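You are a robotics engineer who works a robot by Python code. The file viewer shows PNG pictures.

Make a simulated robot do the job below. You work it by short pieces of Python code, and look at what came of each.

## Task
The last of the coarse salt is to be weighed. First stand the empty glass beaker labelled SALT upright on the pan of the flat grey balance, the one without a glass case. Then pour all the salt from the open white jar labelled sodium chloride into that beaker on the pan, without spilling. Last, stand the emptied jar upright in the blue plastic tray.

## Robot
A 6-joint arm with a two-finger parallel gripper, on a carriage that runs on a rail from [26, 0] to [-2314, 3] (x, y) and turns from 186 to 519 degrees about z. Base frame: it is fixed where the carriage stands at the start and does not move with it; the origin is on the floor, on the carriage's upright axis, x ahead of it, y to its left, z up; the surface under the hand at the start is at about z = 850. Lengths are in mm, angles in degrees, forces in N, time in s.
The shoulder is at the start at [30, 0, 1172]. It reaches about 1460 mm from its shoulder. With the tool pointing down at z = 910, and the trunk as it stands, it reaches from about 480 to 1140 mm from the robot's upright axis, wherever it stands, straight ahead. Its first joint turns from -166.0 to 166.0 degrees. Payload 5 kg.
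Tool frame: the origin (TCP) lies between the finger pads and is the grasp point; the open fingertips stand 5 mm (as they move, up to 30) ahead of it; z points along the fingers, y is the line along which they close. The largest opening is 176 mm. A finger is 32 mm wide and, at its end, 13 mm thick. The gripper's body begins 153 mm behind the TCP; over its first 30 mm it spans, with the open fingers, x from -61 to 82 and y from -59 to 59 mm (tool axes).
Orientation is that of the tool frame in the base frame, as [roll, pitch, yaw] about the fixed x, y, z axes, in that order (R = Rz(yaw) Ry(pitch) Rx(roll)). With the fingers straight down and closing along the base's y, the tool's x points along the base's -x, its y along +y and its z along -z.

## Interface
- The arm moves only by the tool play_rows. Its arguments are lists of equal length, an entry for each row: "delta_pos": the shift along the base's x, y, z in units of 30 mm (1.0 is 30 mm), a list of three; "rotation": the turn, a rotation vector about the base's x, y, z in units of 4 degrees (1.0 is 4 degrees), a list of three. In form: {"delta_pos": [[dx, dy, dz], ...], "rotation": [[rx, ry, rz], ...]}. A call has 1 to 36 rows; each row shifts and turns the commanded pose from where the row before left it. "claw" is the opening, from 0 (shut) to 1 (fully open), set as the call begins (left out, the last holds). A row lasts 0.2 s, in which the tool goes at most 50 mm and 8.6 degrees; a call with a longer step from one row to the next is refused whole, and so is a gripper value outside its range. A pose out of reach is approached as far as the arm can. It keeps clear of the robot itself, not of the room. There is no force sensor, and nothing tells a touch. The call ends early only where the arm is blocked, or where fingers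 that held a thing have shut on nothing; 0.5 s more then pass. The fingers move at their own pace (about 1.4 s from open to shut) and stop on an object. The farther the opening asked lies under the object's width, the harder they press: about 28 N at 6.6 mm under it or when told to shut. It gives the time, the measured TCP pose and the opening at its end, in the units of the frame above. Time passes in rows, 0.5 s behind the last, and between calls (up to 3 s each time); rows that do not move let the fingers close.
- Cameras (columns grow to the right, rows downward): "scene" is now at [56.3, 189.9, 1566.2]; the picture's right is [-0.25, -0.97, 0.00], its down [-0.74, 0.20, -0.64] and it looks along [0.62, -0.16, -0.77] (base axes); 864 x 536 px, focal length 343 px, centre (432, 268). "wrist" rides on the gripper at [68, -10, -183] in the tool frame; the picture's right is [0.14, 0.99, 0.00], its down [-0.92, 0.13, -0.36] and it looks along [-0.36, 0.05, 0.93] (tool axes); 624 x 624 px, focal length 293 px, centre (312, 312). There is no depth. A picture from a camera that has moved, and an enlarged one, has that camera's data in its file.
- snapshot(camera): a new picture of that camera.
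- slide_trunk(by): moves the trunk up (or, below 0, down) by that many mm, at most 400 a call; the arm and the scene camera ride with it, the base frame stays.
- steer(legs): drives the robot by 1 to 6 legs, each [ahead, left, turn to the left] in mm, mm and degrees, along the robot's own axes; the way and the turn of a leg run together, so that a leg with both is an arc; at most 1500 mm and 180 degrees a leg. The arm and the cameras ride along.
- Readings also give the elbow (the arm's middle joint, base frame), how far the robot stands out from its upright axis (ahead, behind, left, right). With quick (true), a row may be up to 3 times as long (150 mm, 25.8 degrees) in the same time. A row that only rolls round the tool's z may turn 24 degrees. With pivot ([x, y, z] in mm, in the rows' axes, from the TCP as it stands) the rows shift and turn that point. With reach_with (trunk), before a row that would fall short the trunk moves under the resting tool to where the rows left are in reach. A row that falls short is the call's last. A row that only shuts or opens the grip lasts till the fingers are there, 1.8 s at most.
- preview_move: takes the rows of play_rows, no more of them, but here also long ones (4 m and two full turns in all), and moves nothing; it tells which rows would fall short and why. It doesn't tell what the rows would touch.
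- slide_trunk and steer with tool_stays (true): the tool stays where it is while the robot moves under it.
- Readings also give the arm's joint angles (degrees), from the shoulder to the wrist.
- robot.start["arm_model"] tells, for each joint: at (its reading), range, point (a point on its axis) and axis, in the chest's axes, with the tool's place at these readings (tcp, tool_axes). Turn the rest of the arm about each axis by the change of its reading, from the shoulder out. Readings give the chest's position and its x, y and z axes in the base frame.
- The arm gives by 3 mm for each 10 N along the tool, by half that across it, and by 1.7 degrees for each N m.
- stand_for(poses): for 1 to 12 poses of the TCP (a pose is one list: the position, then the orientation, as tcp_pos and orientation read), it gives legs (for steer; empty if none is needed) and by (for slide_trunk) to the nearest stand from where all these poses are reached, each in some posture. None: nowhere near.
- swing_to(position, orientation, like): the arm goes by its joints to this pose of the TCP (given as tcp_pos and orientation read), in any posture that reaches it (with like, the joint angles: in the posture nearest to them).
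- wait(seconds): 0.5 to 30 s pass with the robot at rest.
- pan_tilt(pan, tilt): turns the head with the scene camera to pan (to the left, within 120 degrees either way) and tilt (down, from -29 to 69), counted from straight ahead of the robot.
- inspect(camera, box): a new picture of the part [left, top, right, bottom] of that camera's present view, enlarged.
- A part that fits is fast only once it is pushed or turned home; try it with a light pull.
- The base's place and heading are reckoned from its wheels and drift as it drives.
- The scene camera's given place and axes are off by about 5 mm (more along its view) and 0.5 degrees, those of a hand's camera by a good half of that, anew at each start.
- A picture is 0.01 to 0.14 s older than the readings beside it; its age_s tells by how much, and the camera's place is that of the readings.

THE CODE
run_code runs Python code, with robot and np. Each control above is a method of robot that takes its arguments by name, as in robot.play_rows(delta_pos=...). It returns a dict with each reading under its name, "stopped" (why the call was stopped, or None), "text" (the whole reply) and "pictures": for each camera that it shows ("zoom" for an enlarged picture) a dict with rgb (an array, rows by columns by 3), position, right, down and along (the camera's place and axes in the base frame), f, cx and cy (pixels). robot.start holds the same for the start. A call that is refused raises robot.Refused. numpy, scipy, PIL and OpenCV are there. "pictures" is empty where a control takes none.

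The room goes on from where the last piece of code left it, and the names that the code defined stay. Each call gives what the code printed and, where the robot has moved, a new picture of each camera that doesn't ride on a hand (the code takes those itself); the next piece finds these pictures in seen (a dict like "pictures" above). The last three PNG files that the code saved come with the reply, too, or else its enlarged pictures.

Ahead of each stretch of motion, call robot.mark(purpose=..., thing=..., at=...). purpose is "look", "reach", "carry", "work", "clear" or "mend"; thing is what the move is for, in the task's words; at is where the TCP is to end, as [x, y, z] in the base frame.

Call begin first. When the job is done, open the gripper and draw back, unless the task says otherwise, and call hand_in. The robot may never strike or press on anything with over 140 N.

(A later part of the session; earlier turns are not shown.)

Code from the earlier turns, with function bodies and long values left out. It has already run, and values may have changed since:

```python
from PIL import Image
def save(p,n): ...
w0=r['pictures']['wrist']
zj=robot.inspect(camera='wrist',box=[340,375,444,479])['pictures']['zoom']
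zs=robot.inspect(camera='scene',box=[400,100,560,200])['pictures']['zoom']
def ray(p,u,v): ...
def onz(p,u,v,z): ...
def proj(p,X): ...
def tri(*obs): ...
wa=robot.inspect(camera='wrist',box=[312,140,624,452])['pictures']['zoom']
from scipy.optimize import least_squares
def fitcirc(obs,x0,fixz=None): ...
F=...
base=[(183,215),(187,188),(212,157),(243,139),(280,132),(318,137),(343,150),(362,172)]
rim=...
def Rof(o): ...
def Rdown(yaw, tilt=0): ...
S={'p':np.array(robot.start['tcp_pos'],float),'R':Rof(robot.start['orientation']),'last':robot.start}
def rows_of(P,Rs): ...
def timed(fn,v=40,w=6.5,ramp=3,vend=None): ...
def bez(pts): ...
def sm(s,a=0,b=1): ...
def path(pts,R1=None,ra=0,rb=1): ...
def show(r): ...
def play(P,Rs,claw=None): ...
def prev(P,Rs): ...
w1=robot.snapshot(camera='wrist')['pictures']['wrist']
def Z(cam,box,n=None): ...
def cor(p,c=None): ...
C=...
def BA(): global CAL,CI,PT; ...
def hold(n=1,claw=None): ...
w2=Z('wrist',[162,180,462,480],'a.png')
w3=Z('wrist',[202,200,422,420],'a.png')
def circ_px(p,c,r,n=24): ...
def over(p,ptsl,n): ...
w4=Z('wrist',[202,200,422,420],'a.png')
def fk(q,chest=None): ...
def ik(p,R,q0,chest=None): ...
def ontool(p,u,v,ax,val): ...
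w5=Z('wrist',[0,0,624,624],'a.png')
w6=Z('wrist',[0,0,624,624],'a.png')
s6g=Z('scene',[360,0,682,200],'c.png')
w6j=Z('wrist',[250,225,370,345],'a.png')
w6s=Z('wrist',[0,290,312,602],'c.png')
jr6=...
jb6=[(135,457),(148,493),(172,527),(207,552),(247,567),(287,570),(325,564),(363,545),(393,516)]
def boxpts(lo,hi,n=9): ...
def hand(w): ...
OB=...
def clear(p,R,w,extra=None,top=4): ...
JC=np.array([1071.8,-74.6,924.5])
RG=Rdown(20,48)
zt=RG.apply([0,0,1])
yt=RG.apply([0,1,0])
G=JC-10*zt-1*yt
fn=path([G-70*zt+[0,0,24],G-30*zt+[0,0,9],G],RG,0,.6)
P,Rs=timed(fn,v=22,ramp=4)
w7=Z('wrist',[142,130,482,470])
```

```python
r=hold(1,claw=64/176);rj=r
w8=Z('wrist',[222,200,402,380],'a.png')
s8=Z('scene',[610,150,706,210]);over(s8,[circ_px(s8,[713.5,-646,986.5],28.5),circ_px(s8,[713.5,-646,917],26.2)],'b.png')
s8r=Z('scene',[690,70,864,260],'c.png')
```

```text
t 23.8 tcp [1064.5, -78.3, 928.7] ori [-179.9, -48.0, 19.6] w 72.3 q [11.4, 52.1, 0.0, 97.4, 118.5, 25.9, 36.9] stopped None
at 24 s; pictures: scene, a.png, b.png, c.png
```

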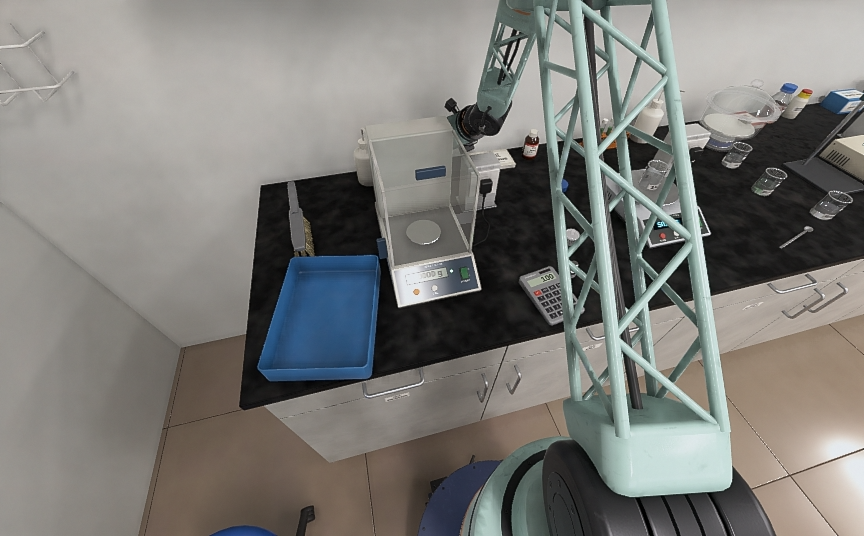

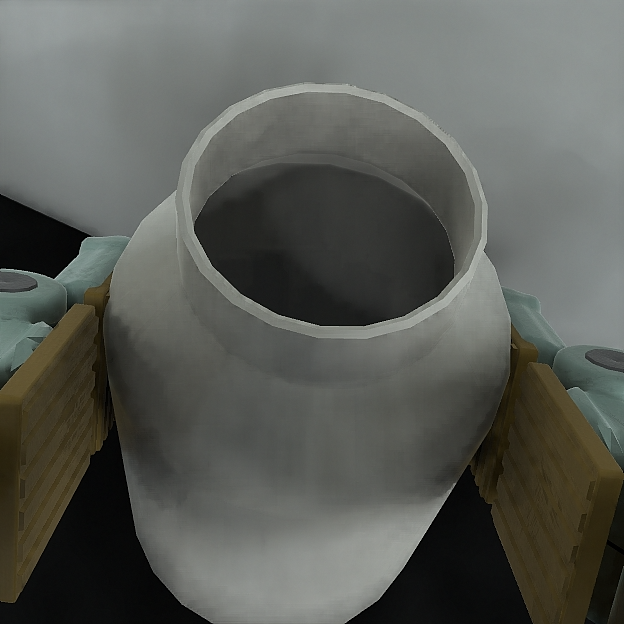

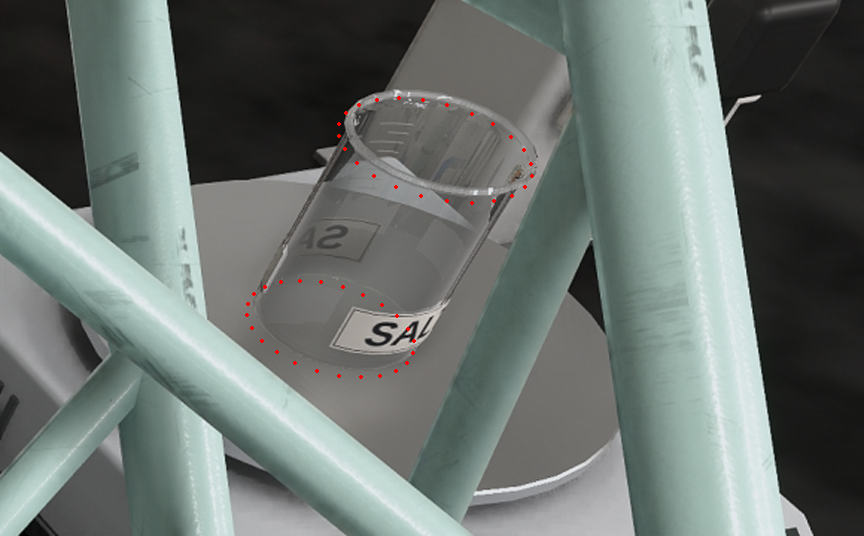

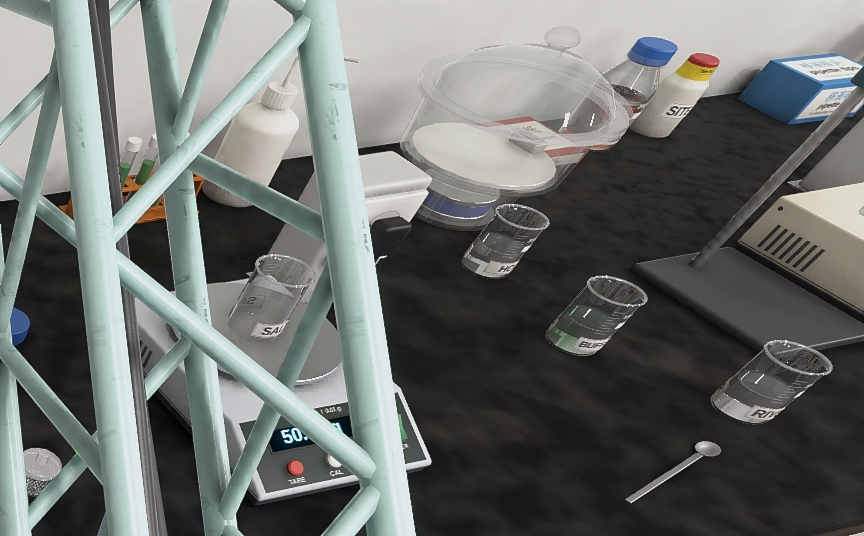

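```python
jr8=[(310,84),(268,90),(230,107),(199,133),(181,166),(176,205),(184,243),(207,282),(240,312),(282,331),(325,339),(370,339),(412,327),(449,305),(475,274),(487,240),(488,203),(478,168),(455,137),(422,111),(386,94),(350,85)]
c8,e8=fitcirc([(cor(w8),jr8)],[1071,-76,977,24],fixz=976.7);print(c8,e8)
Rj=w8['R'];MO=Rj.inv().apply(c8[:3]-w8['tcp']);AXj=Rj.inv().apply([0,0,1]);print('mouth',MO,'axis',AXj*100)
NF=np.array([0,0,1.])-AXj*AXj[2];NF/=np.linalg.norm(NF);LIP=MO+24.2*NF;print('lip',LIP)
br_s=[(344,124),(355,101),(385,91),(420,92),(470,103),(510,124),(532,148),(536,168),(522,188),(490,195),(450,192),(405,178),(365,155)]
for z in (985,987,989,991): print(fitcirc([(cor(s8),br_s)],[714,-646,z,28],fixz=z))
br4=[(305,208),(260,214),(220,236),(194,270),(183,320),(196,375),(235,418),(300,441),(360,432),(405,398),(430,340),(422,283),(392,240),(350,214)]
c4,_=fitcirc([(cor(w4),br4)],[745,-380,917,28],fixz=917);bt=w4['R'].inv().apply(c4[:3]-w4['tcp']);print(c4,bt,'placed',w5['tcp']+w5['R'].apply(bt))
def jarpts():
    t=np.linspace(0,2*np.pi,48,endpoint=False);b=np.cross(AXj,NF);out=[]
    for d in np.r_[np.arange(0,40,2),np.arange(40,131,10)]:
        rr=np.interp(d,[0,14,37,131],[24.3,24.3,37.8,37.8]);out.append(MO-d*AXj+rr*(np.outer(np.cos(t),NF)+np.outer(np.sin(t),b)))
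    return np.concatenate(out)
JP=jarpts()
```

```text
[1071.8  -73.8  976.7   24.6] 0.19
mouth [ 41.3  -1.8 -25.9] axis [ 74.3  -0.1 -66.9]
lip [57.5 -1.9 -7.9]
(array([ 718.8, -653.1,  985. ,   28.5]), np.float64(0.49))
(array([ 716.5, -650.1,  987. ,   28.4]), np.float64(0.49))
(array([ 714.2, -647.2,  989. ,   28.3]), np.float64(0.49))
(array([ 711.9, -644.3,  991. ,   28.2]), np.float64(0.49))
[ 744.2 -380.5  917.    28.2] [ -0.5  -1.5 -10.2] placed [ 712.4 -647.1  988.6]
at 24 s; pictures: none, as the robot has not moved
```

```python
BK=np.array([713.3,-647.2,989.]);PSI=83.
t_=np.linspace(0,2*np.pi,120,endpoint=False)
def rimgap(p,R):
    X=R.apply(JP)+p;rho=np.hypot(X[:,0]-BK[0],X[:,1]-BK[1]);dz=X[:,2]-BK[2]
    return np.hypot(np.maximum(np.abs(rho-26.5)-2,0),np.maximum(dz,0)).min()
from scipy.interpolate import PchipInterpolator as PC
TH=[20,40,60,75,90,105,120,140,150,160]
zl=PC(TH,[142,102,58,32,15,8,6,6,7,9]);sl=PC(TH,[-14,-14,-14,-14,-14,-13,-12,-11,-11,-11])
def pour(th):
    R=Rdown(PSI,48-th);h=np.array([np.cos(np.radians(PSI)),np.sin(np.radians(PSI)),0])
    L=BK+h*sl(th)+[0,0,zl(th)];return L-R.apply(LIP),R
q=[45,50,0,60,0,60,50]
for th in range(20,161,10):
    p,R=pour(th);q,e=ik(p,R,q);print(th,p,q,round(e),'gap',rimgap(p,R).round(1),'jarlow',(R.apply(JP)+p)[:,2].min().round(),clear(p,R,73,JP,3))
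p1,R1=pour(20);p0=S['p'].copy()
B=bez([p0,p0+[-5,0,60],p0+[-25,-15,150],[950,-300,1120],[790,-600,1115],p1])
fn=lambda s:(B(s),Rdown(20+(PSI-20)*sm(s,.15,1),48-20*sm(s,.45,1)))
P,Rs=timed(fn,v=38,w=6,ramp=4);q=r['joint angles']
for p,R in zip(P,Rs):
    q,e=ik(p,R,q);print(p,q,clear(p,R,73,JP,2),rimgap(p,R).round())
prev(P+[pour(t)[0] for t in range(30,161,10)],Rs+[pour(t)[1] for t in range(30,161,10)])
```

```text
20 [ 707.7 -708.  1097. ] [ 52.6  66.3   0.   29.3  19.8 104.3  45.9] 0 gap 22.9 jarlow 1004.0 [(84.2, 'jar', 'pan'), (87.3, 'jar', 'sock2'), (99.2, 'jar', 'fbal')]
30 [ 707.1 -713.1 1086.2] [50.8 59.6  0.  43.2 12.9 89.9 44.8] 0 gap 35.2 jarlow 992.0 [(72.1, 'jar', 'pan'), (81.6, 'jar', 'sock2'), (87.1, 'jar', 'fbal')]
40 [ 706.7 -716.7 1075.2] [48.6 54.6  0.  54.   6.1 76.8 46.7] 0 gap 40.9 jarlow 983.0 [(62.7, 'jar', 'pan'), (77.7, 'jar', 'fbal'), (79.3, 'jar', 'sock2')]
50 [ 706.4 -718.6 1062.7] [46.2 50.8  0.  63.5 -1.7 64.5 51.5] 0 gap 38.1 jarlow 975.0 [(56.2, 'jar', 'pan'), (69.6, 'jar', 'fbal'), (79.5, 'jar', 'sock2')]
60 [ 706.4 -718.7 1051.2] [ 43.5  48.1   0.   71.8 -12.   53.5  60.1] 0 gap 29.4 jarlow 970.0 [(57.6, 'jar', 'pan'), (66.2, 'jar', 'fbal'), (75.1, 'tip', 'sock2')]
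70 [ 706.6 -717.1 1042.8] [ 40.6  46.4   0.   79.  -26.1  45.1  73.5] 0 gap 21.2 jarlow 971.0 [(61.9, 'jar', 'pan'), (70.2, 'jar', 'fbal'), (73.0, 'tip', 'sock2')]
80 [ 707.  -713.9 1038. ] [ 37.6  45.7   0.   85.1 -44.4  40.7  91.7] 0 gap 16.9 jarlow 978.0 [(65.8, 'jar', 'pan'), (73.1, 'tip', 'sock2'), (77.6, 'jar', 'fbal')]
90 [ 707.6 -709.  1036.6] [ 34.7  46.    0.   90.1 -63.8  41.3 111.6] 0 gap 12.6 jarlow 990.0 [(70.4, 'jar', 'pan'), (75.4, 'tip', 'sock2'), (82.1, 'jar', 'sock2')]
100 [ 708.5 -702.  1039. ] [ 31.8  47.1   0.   94.1 -79.8  46.6 128.4] 0 gap 10.7 jarlow 992.0 [(71.7, 'jar', 'pan'), (80.6, 'tip', 'sock2'), (85.5, 'jar', 'sock2')]
110 [ 709.5 -693.7 1043. ] [ 29.3  49.1   0.   97.  -91.1  54.8 140.7] 0 gap 10.6 jarlow 996.0 [(75.9, 'jar', 'pan'), (87.0, 'tip', 'sock2'), (90.9, 'jar', 'fbal')]
120 [ 710.6 -684.4 1047.2] [ 27.2  51.9   0.   98.7 -98.6  64.5 149.3] 0 gap 11.3 jarlow 995.0 [(74.9, 'jar', 'pan'), (89.9, 'jar', 'fbal'), (93.0, 'tip', 'sock2')]
130 [ 711.8 -674.4 1050.8] [  25.6   55.4    0.    99.4 -103.6   74.9  155.4] 0 gap 12.4 jarlow 995.0 [(74.9, 'jar', 'pan'), (89.9, 'jar', 'fbal'), (99.3, 'tip', 'sock2')]
140 [ 713.1 -664.2 1052.7] [  24.7   59.6    0.    98.9 -107.3   85.5  159.5] 0 gap 12.2 jarlow 995.0 [(68.5, 'wrist', 'socket'), (74.9, 'jar', 'pan'), (76.7, 'cam', 'fbal')]
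150 [ 714.3 -654.2 1053.9] [  24.5   64.1    0.    97.4 -110.3   95.9  162.2] 0 gap 12.4 jarlow 996.0 [(53.8, 'cam', 'fbal'), (60.1, 'wrist', 'socket'), (65.4, 'cam', 'pan')]
160 [ 715.6 -644.3 1054.2] [  25.    68.6    0.    94.9 -113.4  106.1  163.6] 0 gap 13.2 jarlow 998.0 [(12.9, 'wrist', 'bench'), (34.8, 'cam', 'fbal'), (42.5, 'cam', 'bench')]
[1064.4  -76.2  932.6] [ 11.3  52.    0.   97.4 118.   25.9  37.3] [(3.6, 'jar', 'bench'), (9.4, 'box', 'socket')] 612.0
[1063.3  -76.3  944.3] [ 11.3  51.1   0.   97.6 116.7  25.6  38.7] [(13.7, 'jar', 'wall'), (13.9, 'tip', 'wall')] 611.0
[1060.2  -77.7  970.2] [ 11.5  49.1   0.   98.  113.5  25.   42.1] [(16.8, 'jar', 'wall'), (17.0, 'tip', 'wall')] 608.0
[1053.7  -83.5 1005.5] [ 12.   46.4   0.   98.5 108.5  24.5  47.2] [(23.3, 'jar', 'wall'), (23.5, 'tip', 'wall')] 600.0
[1043.4  -97.7 1038.8] [13.7 44.2  0.  98.3 99.1 26.2 54.1] [(32.4, 'tip', 'wall'), (33.7, 'jar', 'wall')] 582.0
[1029.9 -121.6 1064.7] [16.8 43.   0.  96.6 87.  31.2 60.5] [(42.9, 'tip', 'wall'), (47.7, 'jar', 'wall')] 555.0
[1015.8 -150.3 1081.2] [20.1 43.   0.  93.9 77.3 37.8 63.7] [(54.0, 'tip', 'wall'), (62.4, 'jar', 'wall')] 524.0
[1000.9 -181.9 1092.2] [23.4 43.7  0.  90.5 69.8 44.7 64.9] [(66.4, 'tip', 'wall'), (73.2, 'fing', 'wall')] 490.0
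[ 985.2 -215.5 1099.8] [26.4 44.8  0.  86.3 62.8 51.4 65.9] [(66.5, 'jar', 'socket'), (80.4, 'tip', 'wall')] 452.0
[ 969.2 -249.3 1104.9] [28.8 46.1  0.  81.9 56.5 57.5 66.5] [(55.4, 'jar', 'socket'), (89.0, 'tip', 'socket')] 414.0
[ 952.9 -283.3 1108.5] [30.9 47.4  0.  77.5 51.2 63.1 66.6] [(59.0, 'jar', 'socket'), (89.4, 'tip', 'socket')] 374.0
[ 936.3 -317.2 1111. ] [32.8 48.7  0.  73.3 46.5 68.1 66.1] [(76.9, 'jar', 'socket'), (107.2, 'tip', 'socket')] 335.0
[ 919.5 -351.1 1112.8] [34.5 50.   0.  69.2 42.6 72.6 65.2] [(104.2, 'jar', 'socket'), (133.7, 'tip', 'socket')] 296.0
[ 902.3 -384.8 1113.9] [36.1 51.2  0.  65.4 39.1 76.6 63.9] [(134.7, 'jar', 'litmus'), (136.9, 'jar', 'socket')] 257.0
[ 884.9 -418.4 1114.5] [37.7 52.5  0.  61.8 35.9 80.2 62.4] [(139.4, 'jar', 'litmus'), (163.1, 'jar', 'lid')] 219.0
[ 867.1 -451.8 1114.7] [39.3 53.7  0.  58.3 33.1 83.5 60.6] [(150.0, 'jar', 'pan'), (152.1, 'jar', 'fbal')] 181.0
[ 849.  -485.  1114.4] [40.8 55.   0.  55.  30.6 86.5 58.6] [(131.0, 'jar', 'pan'), (139.3, 'jar', 'fbal')] 144.0
[ 830.5 -518.  1113.6] [42.4 56.2  0.  51.7 28.3 89.2 56.6] [(120.4, 'jar', 'pan'), (130.6, 'jar', 'fbal')] 109.0
[ 811.5 -550.7 1112.3] [44.  57.6  0.  48.5 26.2 91.8 54.5] [(108.3, 'jar', 'pan'), (117.7, 'jar', 'fbal')] 78.0
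[ 792.  -583.1 1110.5] [45.6 58.9  0.  45.2 24.4 94.2 52.4] [(98.4, 'jar', 'pan'), (113.4, 'jar', 'fbal')] 52.0
[ 772.  -615.1 1108.2] [47.3 60.4  0.  41.8 22.8 96.5 50.5] [(95.7, 'jar', 'pan'), (110.7, 'jar', 'fbal')] 36.0
[ 751.4 -646.7 1105.2] [49.  62.1  0.  38.1 21.5 98.9 48.6] [(92.5, 'jar', 'pan'), (101.7, 'jar', 'sock2')] 24.0
[ 730.8 -676.6 1101.7] [ 50.7  63.9   0.   34.2  20.5 101.3  47.1] [(88.8, 'jar', 'sock2'), (88.9, 'jar', 'pan')] 20.0
[ 715.5 -697.6 1098.7] [ 52.   65.5   0.   31.   20.  103.3  46.3] [(85.9, 'jar', 'pan'), (86.2, 'jar', 'sock2')] 18.0
[ 708.6 -706.9 1097.2] [ 52.6  66.2   0.   29.5  19.8 104.2  46. ] [(84.4, 'jar', 'pan'), (87.1, 'jar', 'sock2')] 22.0
[ 707.7 -708.  1097. ] [ 52.6  66.3   0.   29.3  19.8 104.3  45.9] [(84.2, 'jar', 'pan'), (87.3, 'jar', 'sock2')] 23.0
40 rows; every row is in reach
at 24 s; pictures: scene
```

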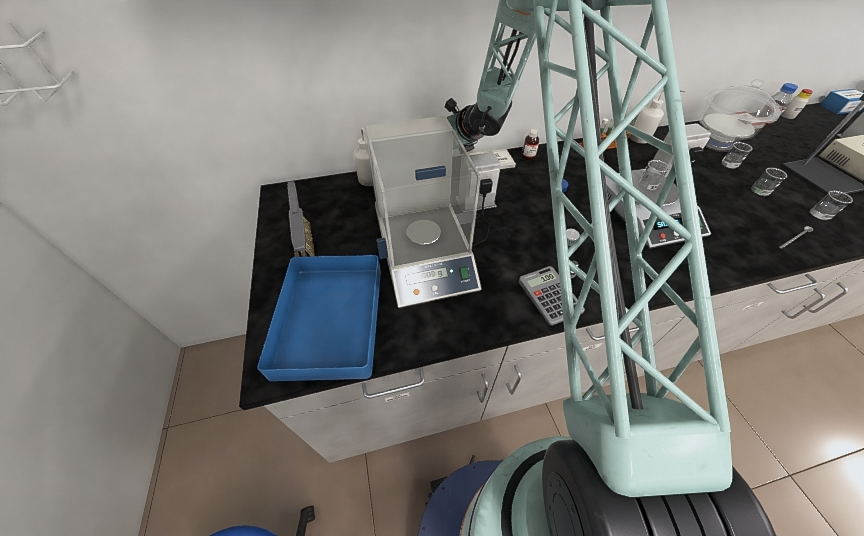

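```python
TH=[25,40,60,75,90,105,120,140,150,160]
zl=PC(TH,[146,110,60,32,15,7,5,5,6,9]);sl=PC(TH,[-14,-14,-14,-14,-14,-13,-12,-11,-11,-11])
p1,R1=pour(25)
B=bez([p0,p0+[-5,0,60],p0+[-25,-15,150],[950,-300,1135],[770,-640,1140],p1])
fn=lambda s:(B(s),Rdown(20+(PSI-20)*sm(s,.15,1),48-25*sm(s,.45,1)))
P,Rs=timed(fn,v=38,w=6,ramp=4)
print(min(rimgap(p,R) for p,R in zip(P,Rs)),len(P))
robot.mark(purpose='carry',thing='open white jar labelled sodium chloride',at=p1.tolist())
r=play(P,Rs)
w9=Z('wrist',[112,100,512,500]);
def tool_circ(p,c,rr,n=24):
    t=np.linspace(0,2*np.pi,n,endpoint=False);b=np.cross(AXj,NF);return proj(cor(p),p['tcp']+p['R'].apply(c+rr*(np.outer(np.cos(t),NF)+np.outer(np.sin(t),b))))
over(w9,[tool_circ(w9,MO,24.4),tool_circ(w9,MO-130.3*AXj,37.8),circ_px(w9,BK,28.5)],'a.png')
s9=Z('scene',[600,90,760,250],'b.png')
```

```text
32.328264688589904 27
t 29.6 tcp [705.9, -711.4, 1104.5] ori [179.9, -23.1, 83.0] w 72.0 q [51.9, 62.5, 0.0, 35.7, 16.5, 98.1, 45.2] stopped None
at 30 s; pictures: scene, a.png, b.png
```

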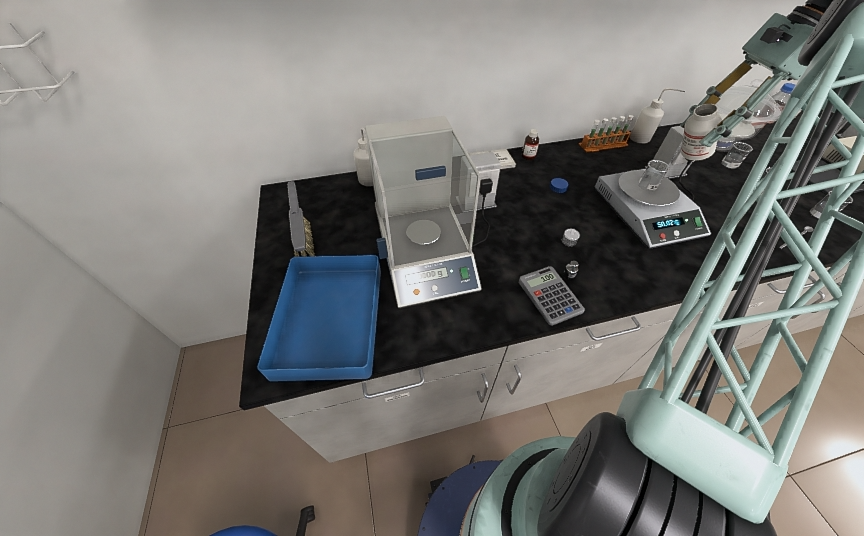

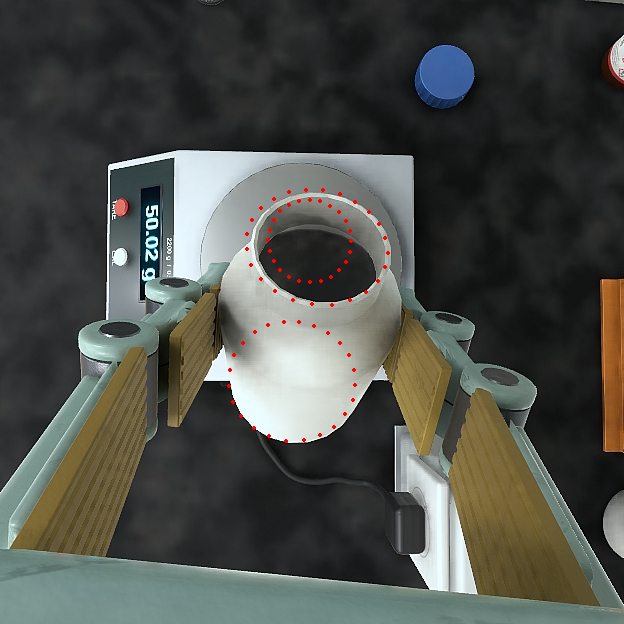

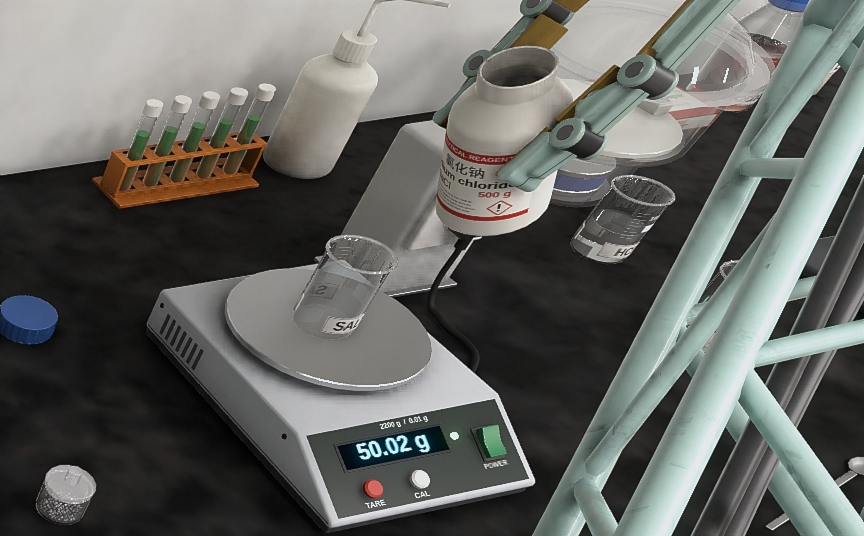

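```python
s9j=Z('scene',[650,100,754,165],'a.png')
w9j=Z('wrist',[222,200,402,380],'b.png')
w9b=Z('wrist',[172,180,392,400],'c.png')
```

```text
at 30 s; pictures: a.png, b.png, c.png
```

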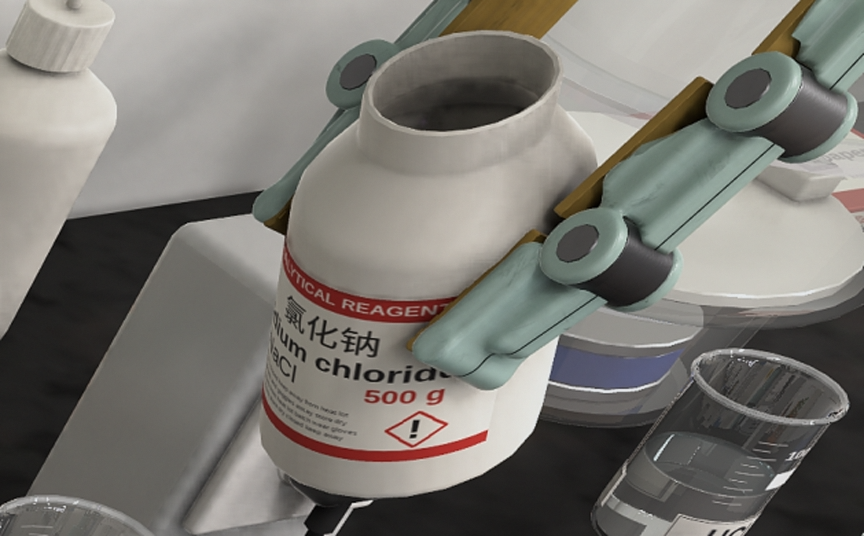

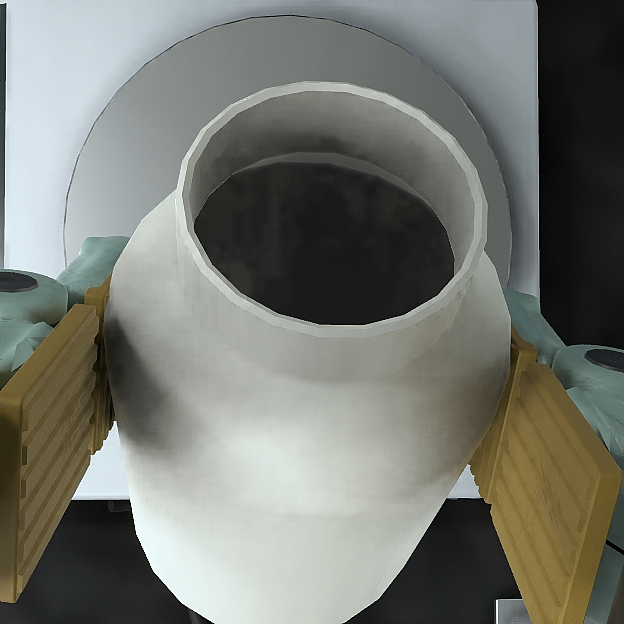

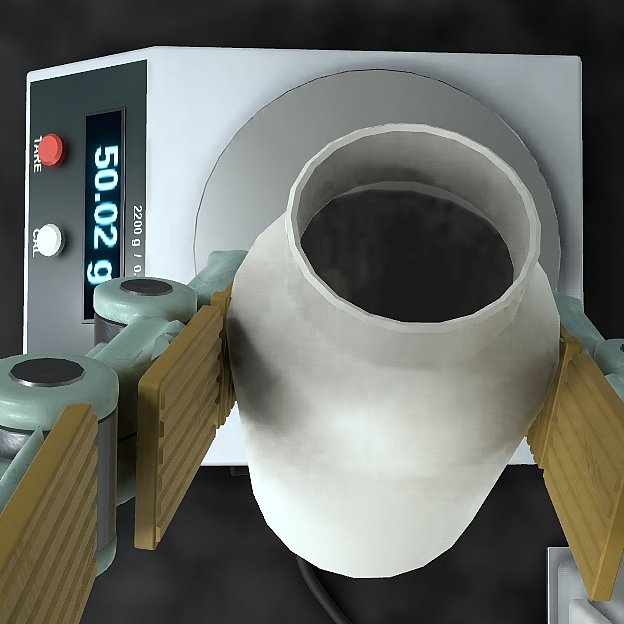

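```python
WS=[w0,w1,w2,w3,w4,w5,w6,w7,w8,w9]
cp=np.array([p['R'].inv().apply(p['position']-p['tcp']) for p in WS]);print(cp.mean(0),cp.std(0))
MO=MO+(cp.mean(0)-cp[8]);print(MO);MO[1]*=.5;LIP=MO+24.2*NF;JP=jarpts()
fn=lambda s:pour(25+55*s)
P,Rs=timed(fn,v=25,w=5.5,ramp=3)
robot.mark(purpose='work',thing='salt from the white jar into the beaker',at=pour(155)[0].tolist())
r=play(P,Rs)
def look(tag=''):
    w=Z('wrist',[162,120,462,420]);over(w,[circ_px(w,BK,28.5)],'a.png')
    s=Z('scene',[600,115,760,240]);L=s['tcp']+s['R'].apply(LIP);over(s,[circ_px(s,BK,28.5),[proj(cor(s),L)]],'b.png');print('lip-BK',L-BK,'gap',rimgap(s['tcp'],s['R']))
    return w,s
w10,s10=look()
```

```text
[  67.8  -10.1 -183.2] [0.9 0.8 0.6]
[ 40.2  -1.8 -25.5]
t 32.8 tcp [704.7, -712.8, 1034.9] ori [179.7, 32.2, 83.0] w 72.0 q [37.7, 45.6, 0.0, 85.8, -45.2, 40.0, 92.5] stopped None
lip-BK [ -3.3 -14.1  22.2] gap 14.949482375793705
at 33 s; pictures: scene, a.png, b.png
```

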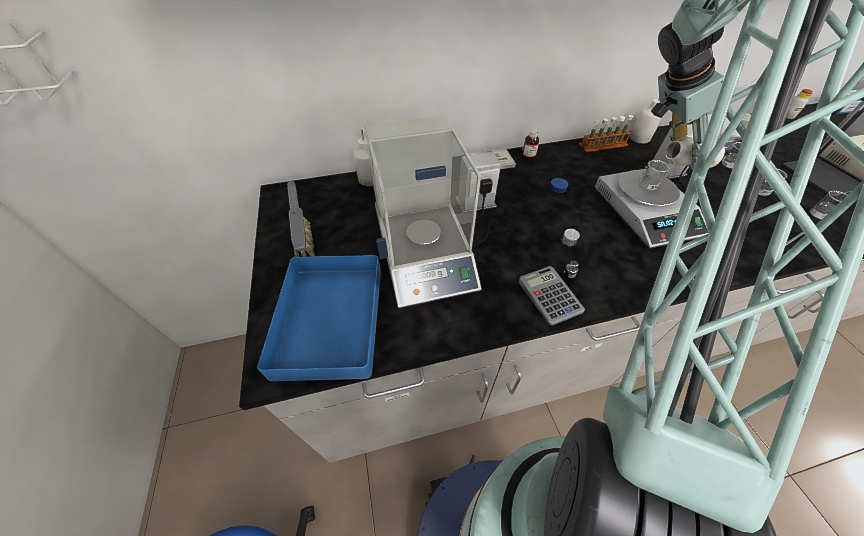

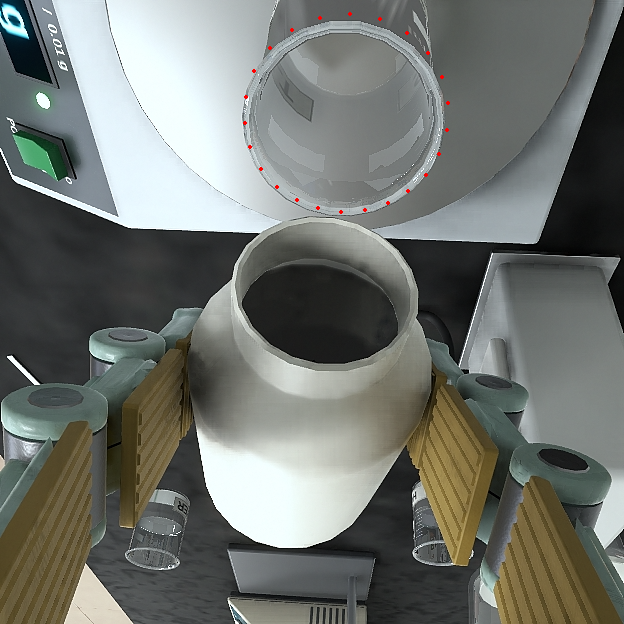

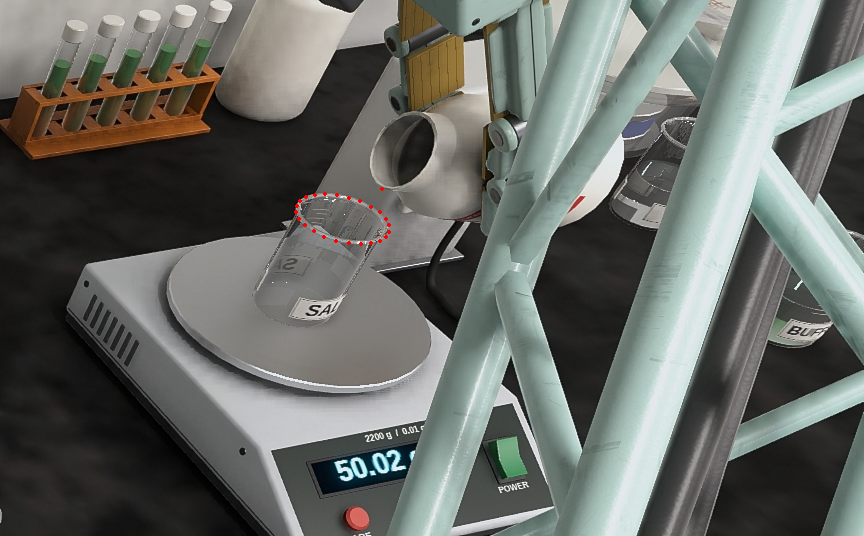

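```python
br10=[(345,21),(305,27),(272,50),(250,83),(243,120),(250,160),(278,194),(315,211),(345,215),(385,207),(420,182),(441,145),(445,105),(435,72),(410,42),(380,26)]
print(fitcirc([(cor(w10),br10),(cor(s8),br_s)],[713,-647,989,28]))
jr10=[(328,217),(290,221),(260,235),(239,258),(231,290),(238,322),(262,352),(295,367),(325,370),(360,366),(393,348),(413,320),(418,295),(410,265),(390,240),(360,223)]
s10j=Z('scene',[632,125,712,175],'a.png')
js10=[(412,112),(392,119),(377,138),(370,162),(374,181),(388,190),(408,184),(427,166),(437,140),(432,120)]
def fitplane(obs,c0,n):
    def res(x):
        out=[]
        for p,pts in obs:
            for u,v in pts:
                o,d=ray(p,u,v);X=o+d*((x[:3]-o)@n)/(d@n);out.append(np.linalg.norm(X-x[:3])-x[3])
        return out
    s=least_squares(res,np.r_[c0,24]);return s.x,np.std(s.fun)
m=w10['tcp']+w10['R'].apply(MO);print(m,fitplane([(cor(w10),jr10),(cor(s10),js10)],m,w10['R'].apply(AXj)))
print(S['p'],w10['R'].inv().apply(w10['position']-w10['tcp']))
```

```text
(array([ 713.2, -647.7,  989.3,   28.3]), np.float64(0.81))
[ 709.5 -665.4 1035.1] (array([ 711. , -661.1, 1039.4,   23.7]), np.float64(0.9543283199936962))
[ 706.2 -712.6 1037.7] [  67.6   -8.4 -183.6]
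at 34 s; pictures: a.png
```

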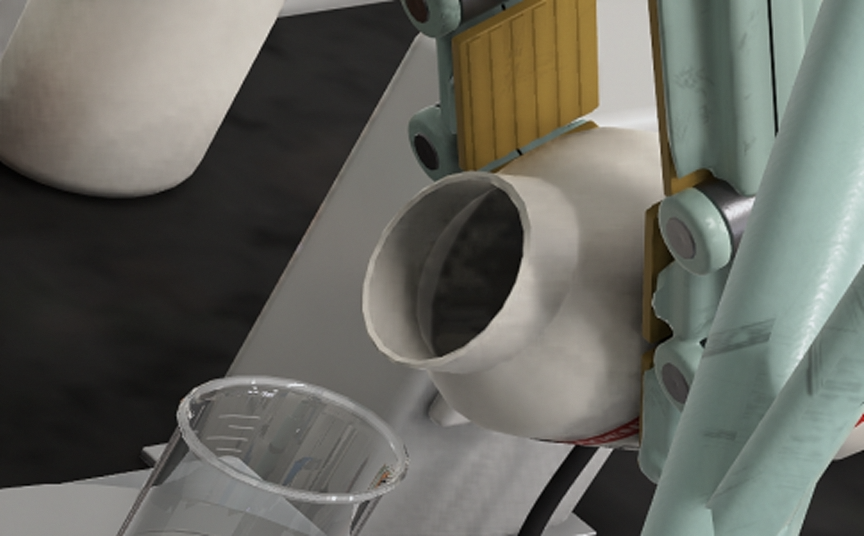

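```python
ths=np.r_[81,83.5,87,90.5,94,97,100,102.5,105,np.arange(107,121.1,2),122]
r=play([pour(t)[0] for t in ths],[pour(t)[1] for t in ths])
w11,s11=look()
w11f=Z('wrist',[0,0,624,624],'c.png')
```

```text
t 37.8 tcp [708.2, -682.3, 1043.5] ori [-179.8, 74.2, 83.4] w 72.0 q [26.9, 52.7, 0.0, 99.5, -100.4, 66.7, 151.4] stopped None
lip-BK [ -3.4 -12.5   2.3] gap 7.932975050951082
at 38 s; pictures: scene, a.png, b.png, c.png
```

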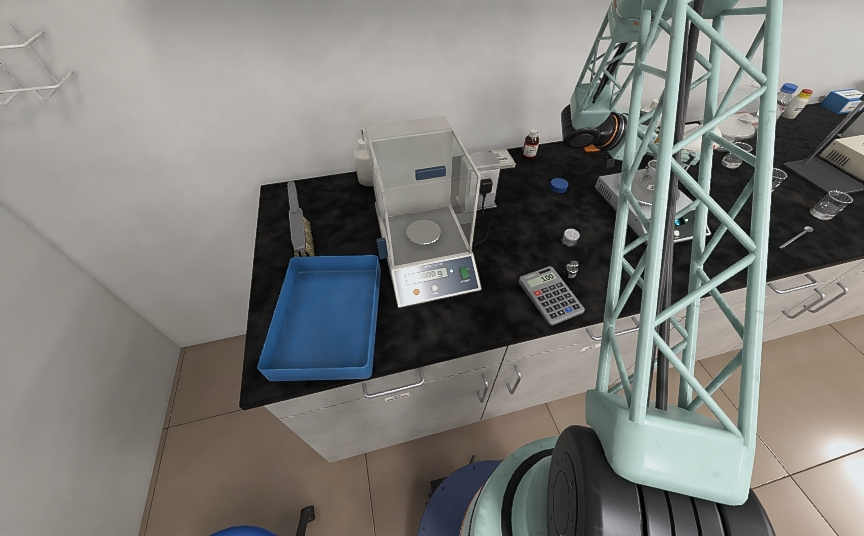

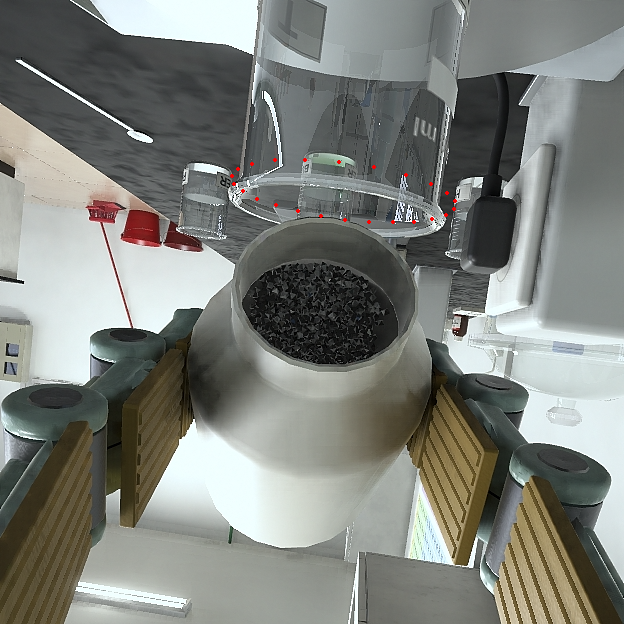

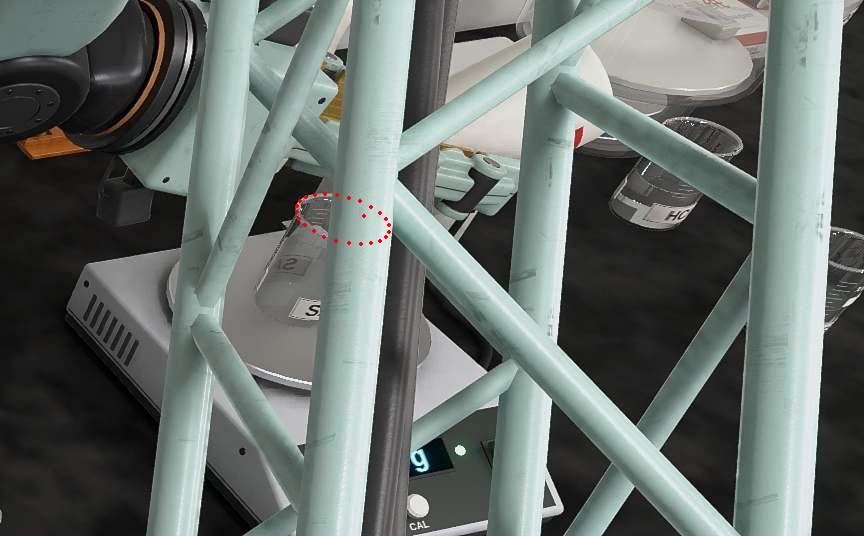

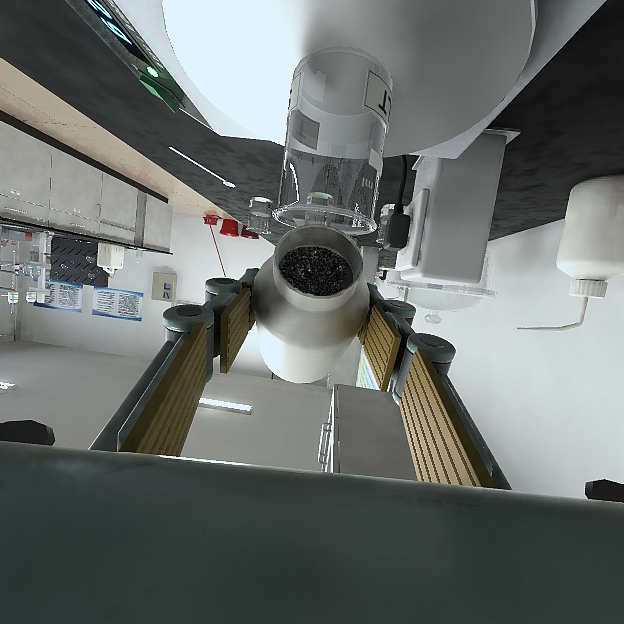

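```python
def pour2(t):
    p,R=pour(t);return p+np.array([1.5,0,3])*sm(t,122,127),R
ths=np.r_[122.5,np.arange(123.5,141.6,1.0),142]
r=play([pour2(t)[0] for t in ths],[pour2(t)[1] for t in ths])
w12,s12=look()
w12f=Z('wrist',[0,0,624,624],'c.png')
```

```text
t 43.1 tcp [713.2, -663.1, 1051.9] ori [-2.7, 85.9, -99.7] w 72.0 q [24.7, 60.6, 0.0, 98.9, -108.2, 87.8, 160.2] stopped None
lip-BK [ -0.8 -12.3   6.1] gap 11.371938060942307
at 44 s; pictures: scene, a.png, b.png, c.png
```

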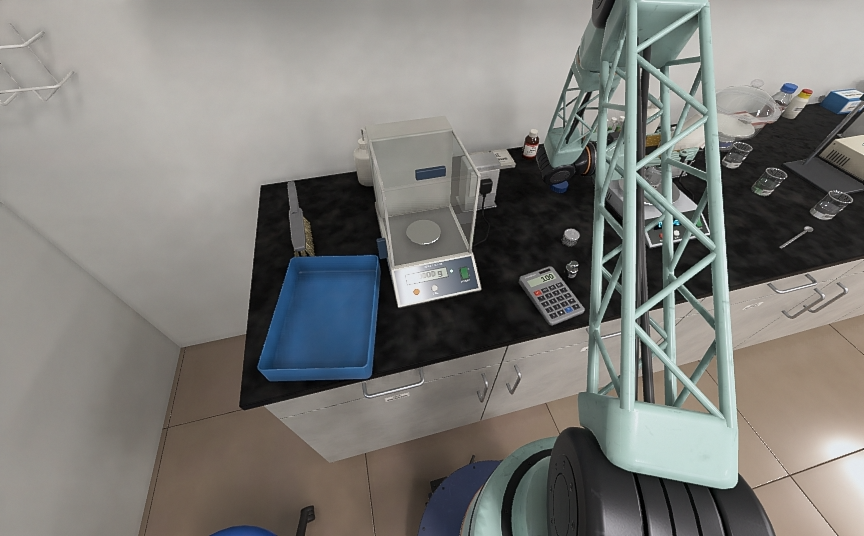

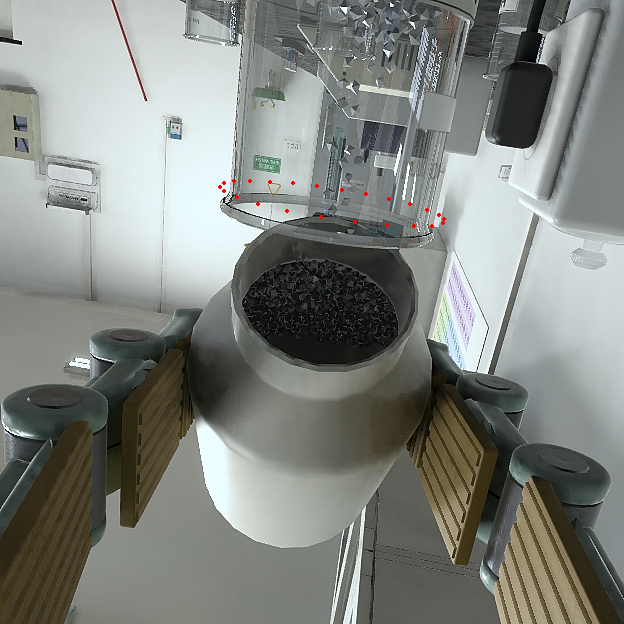

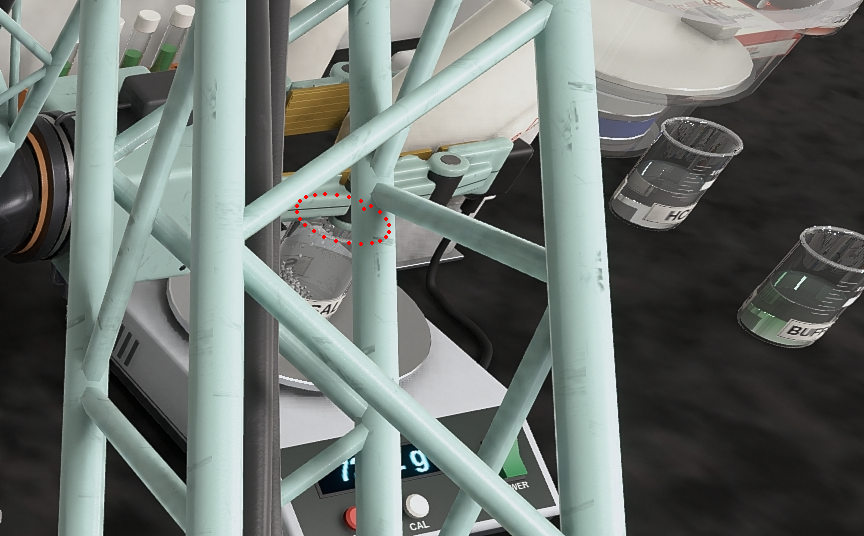

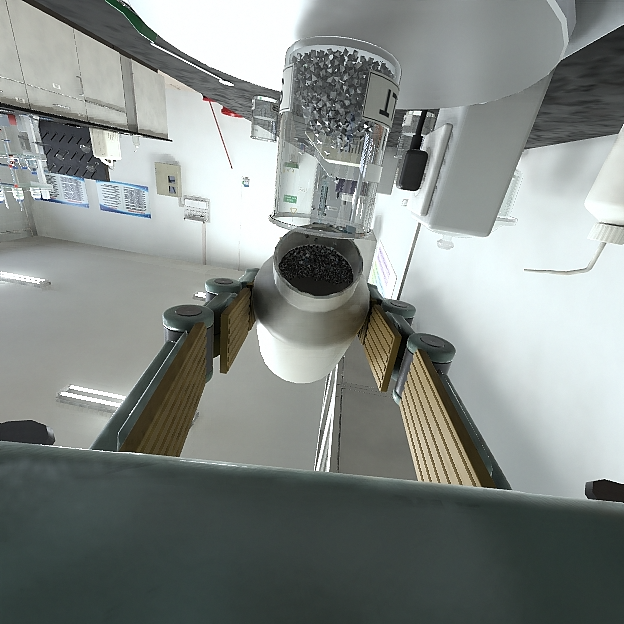

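```python
def pour3(t):
    p,R=pour2(t);return p+np.array([0,-1,1.5])*sm(t,142,152),R
for t in (150,157,160,162):
    p,R=pour3(min(t,160));print(t,clear(p-[0,0,5],R,73,JP,3))
ths=np.r_[142.5,np.arange(143.5,156.6,1.0),157]
r=play([pour3(t)[0] for t in ths],[pour3(t)[1] for t in ths])
w13,s13=look()
w13f=Z('wrist',[0,0,624,624],'c.png')
```

```text
150 [(52.1, 'cam', 'fbal'), (60.3, 'wrist', 'socket'), (64.5, 'cam', 'pan')]
157 [(27.3, 'wrist', 'bench'), (38.7, 'cam', 'fbal'), (49.1, 'cam', 'bench')]
160 [(11.2, 'wrist', 'bench'), (33.8, 'cam', 'fbal'), (40.9, 'cam', 'bench')]
162 [(11.2, 'wrist', 'bench'), (33.8, 'cam', 'fbal'), (40.9, 'cam', 'bench')]
t 50.2 tcp [713.8, -648.8, 1055.8] ori [0.9, 71.1, -96.0] w 72.0 q [25.0, 67.1, 0.0, 95.9, -112.5, 103.0, 163.7] stopped None
lip-BK [ -1.5 -12.6  11. ] gap 14.993920932200574
at 51 s; pictures: scene, a.png, b.png, c.png
```

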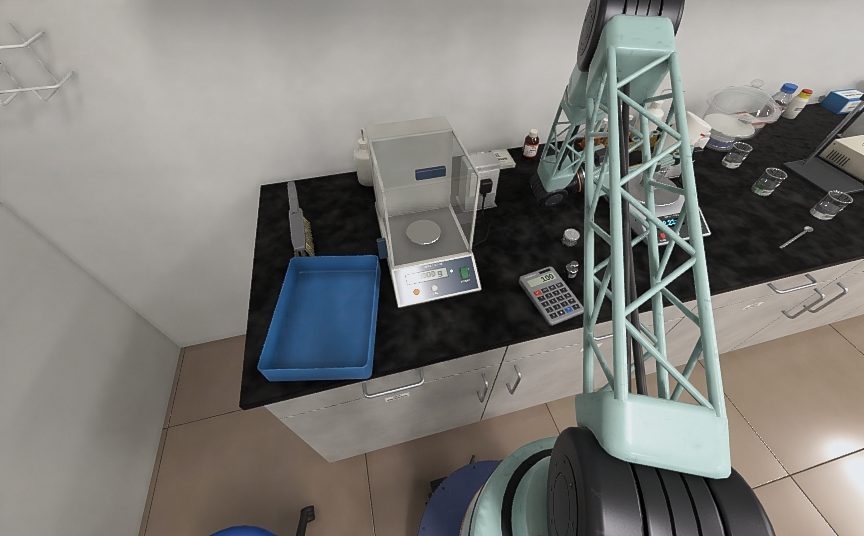

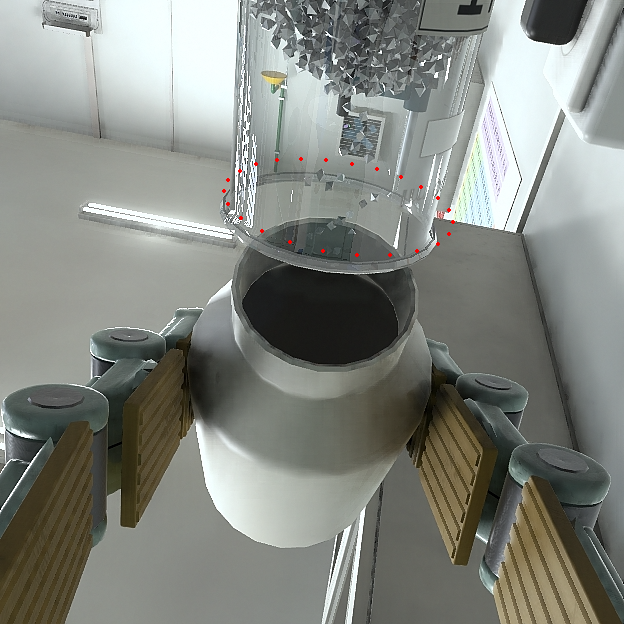

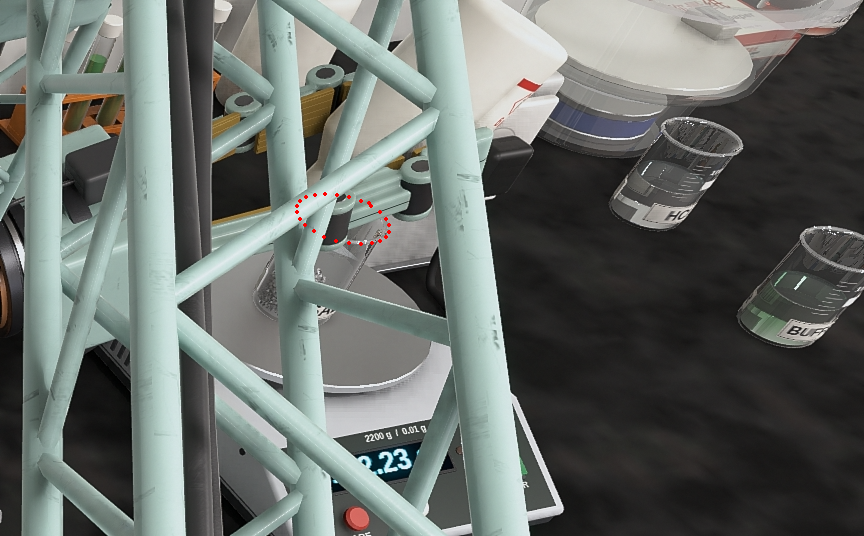

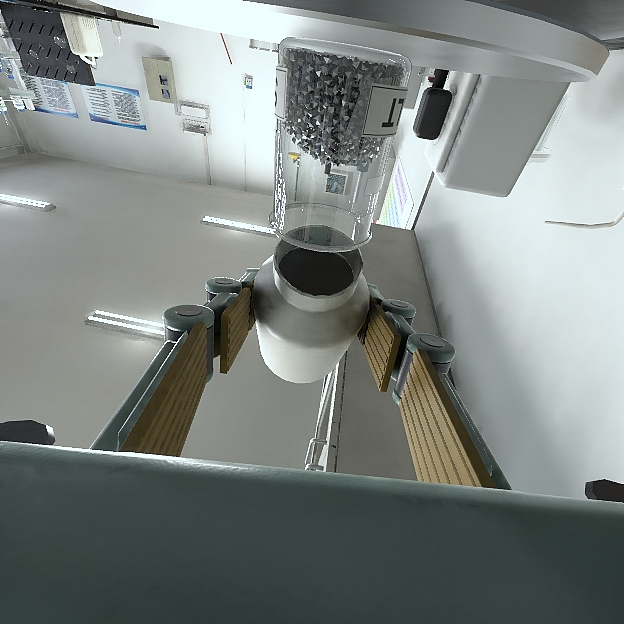

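```python
r=robot.wait(seconds=1.0);S['last']=r;show(r)
w14=Z('wrist',[255,200,375,320])
im=(255*(w14['rgb']/255.)**.55).astype(np.uint8);Image.fromarray(im).save('a.png')
s14=Z('scene',[635,200,715,250],'b.png')
s14w=Z('scene',[500,140,660,260],'c.png')
```

```text
t 51.7 tcp [713.8, -648.9, 1055.5] ori [0.8, 71.0, -96.1] w 72.0 q [25.0, 67.1, 0.0, 95.9, -112.6, 103.1, 163.7] stopped None
at 52 s; pictures: scene, a.png, b.png, c.png
```

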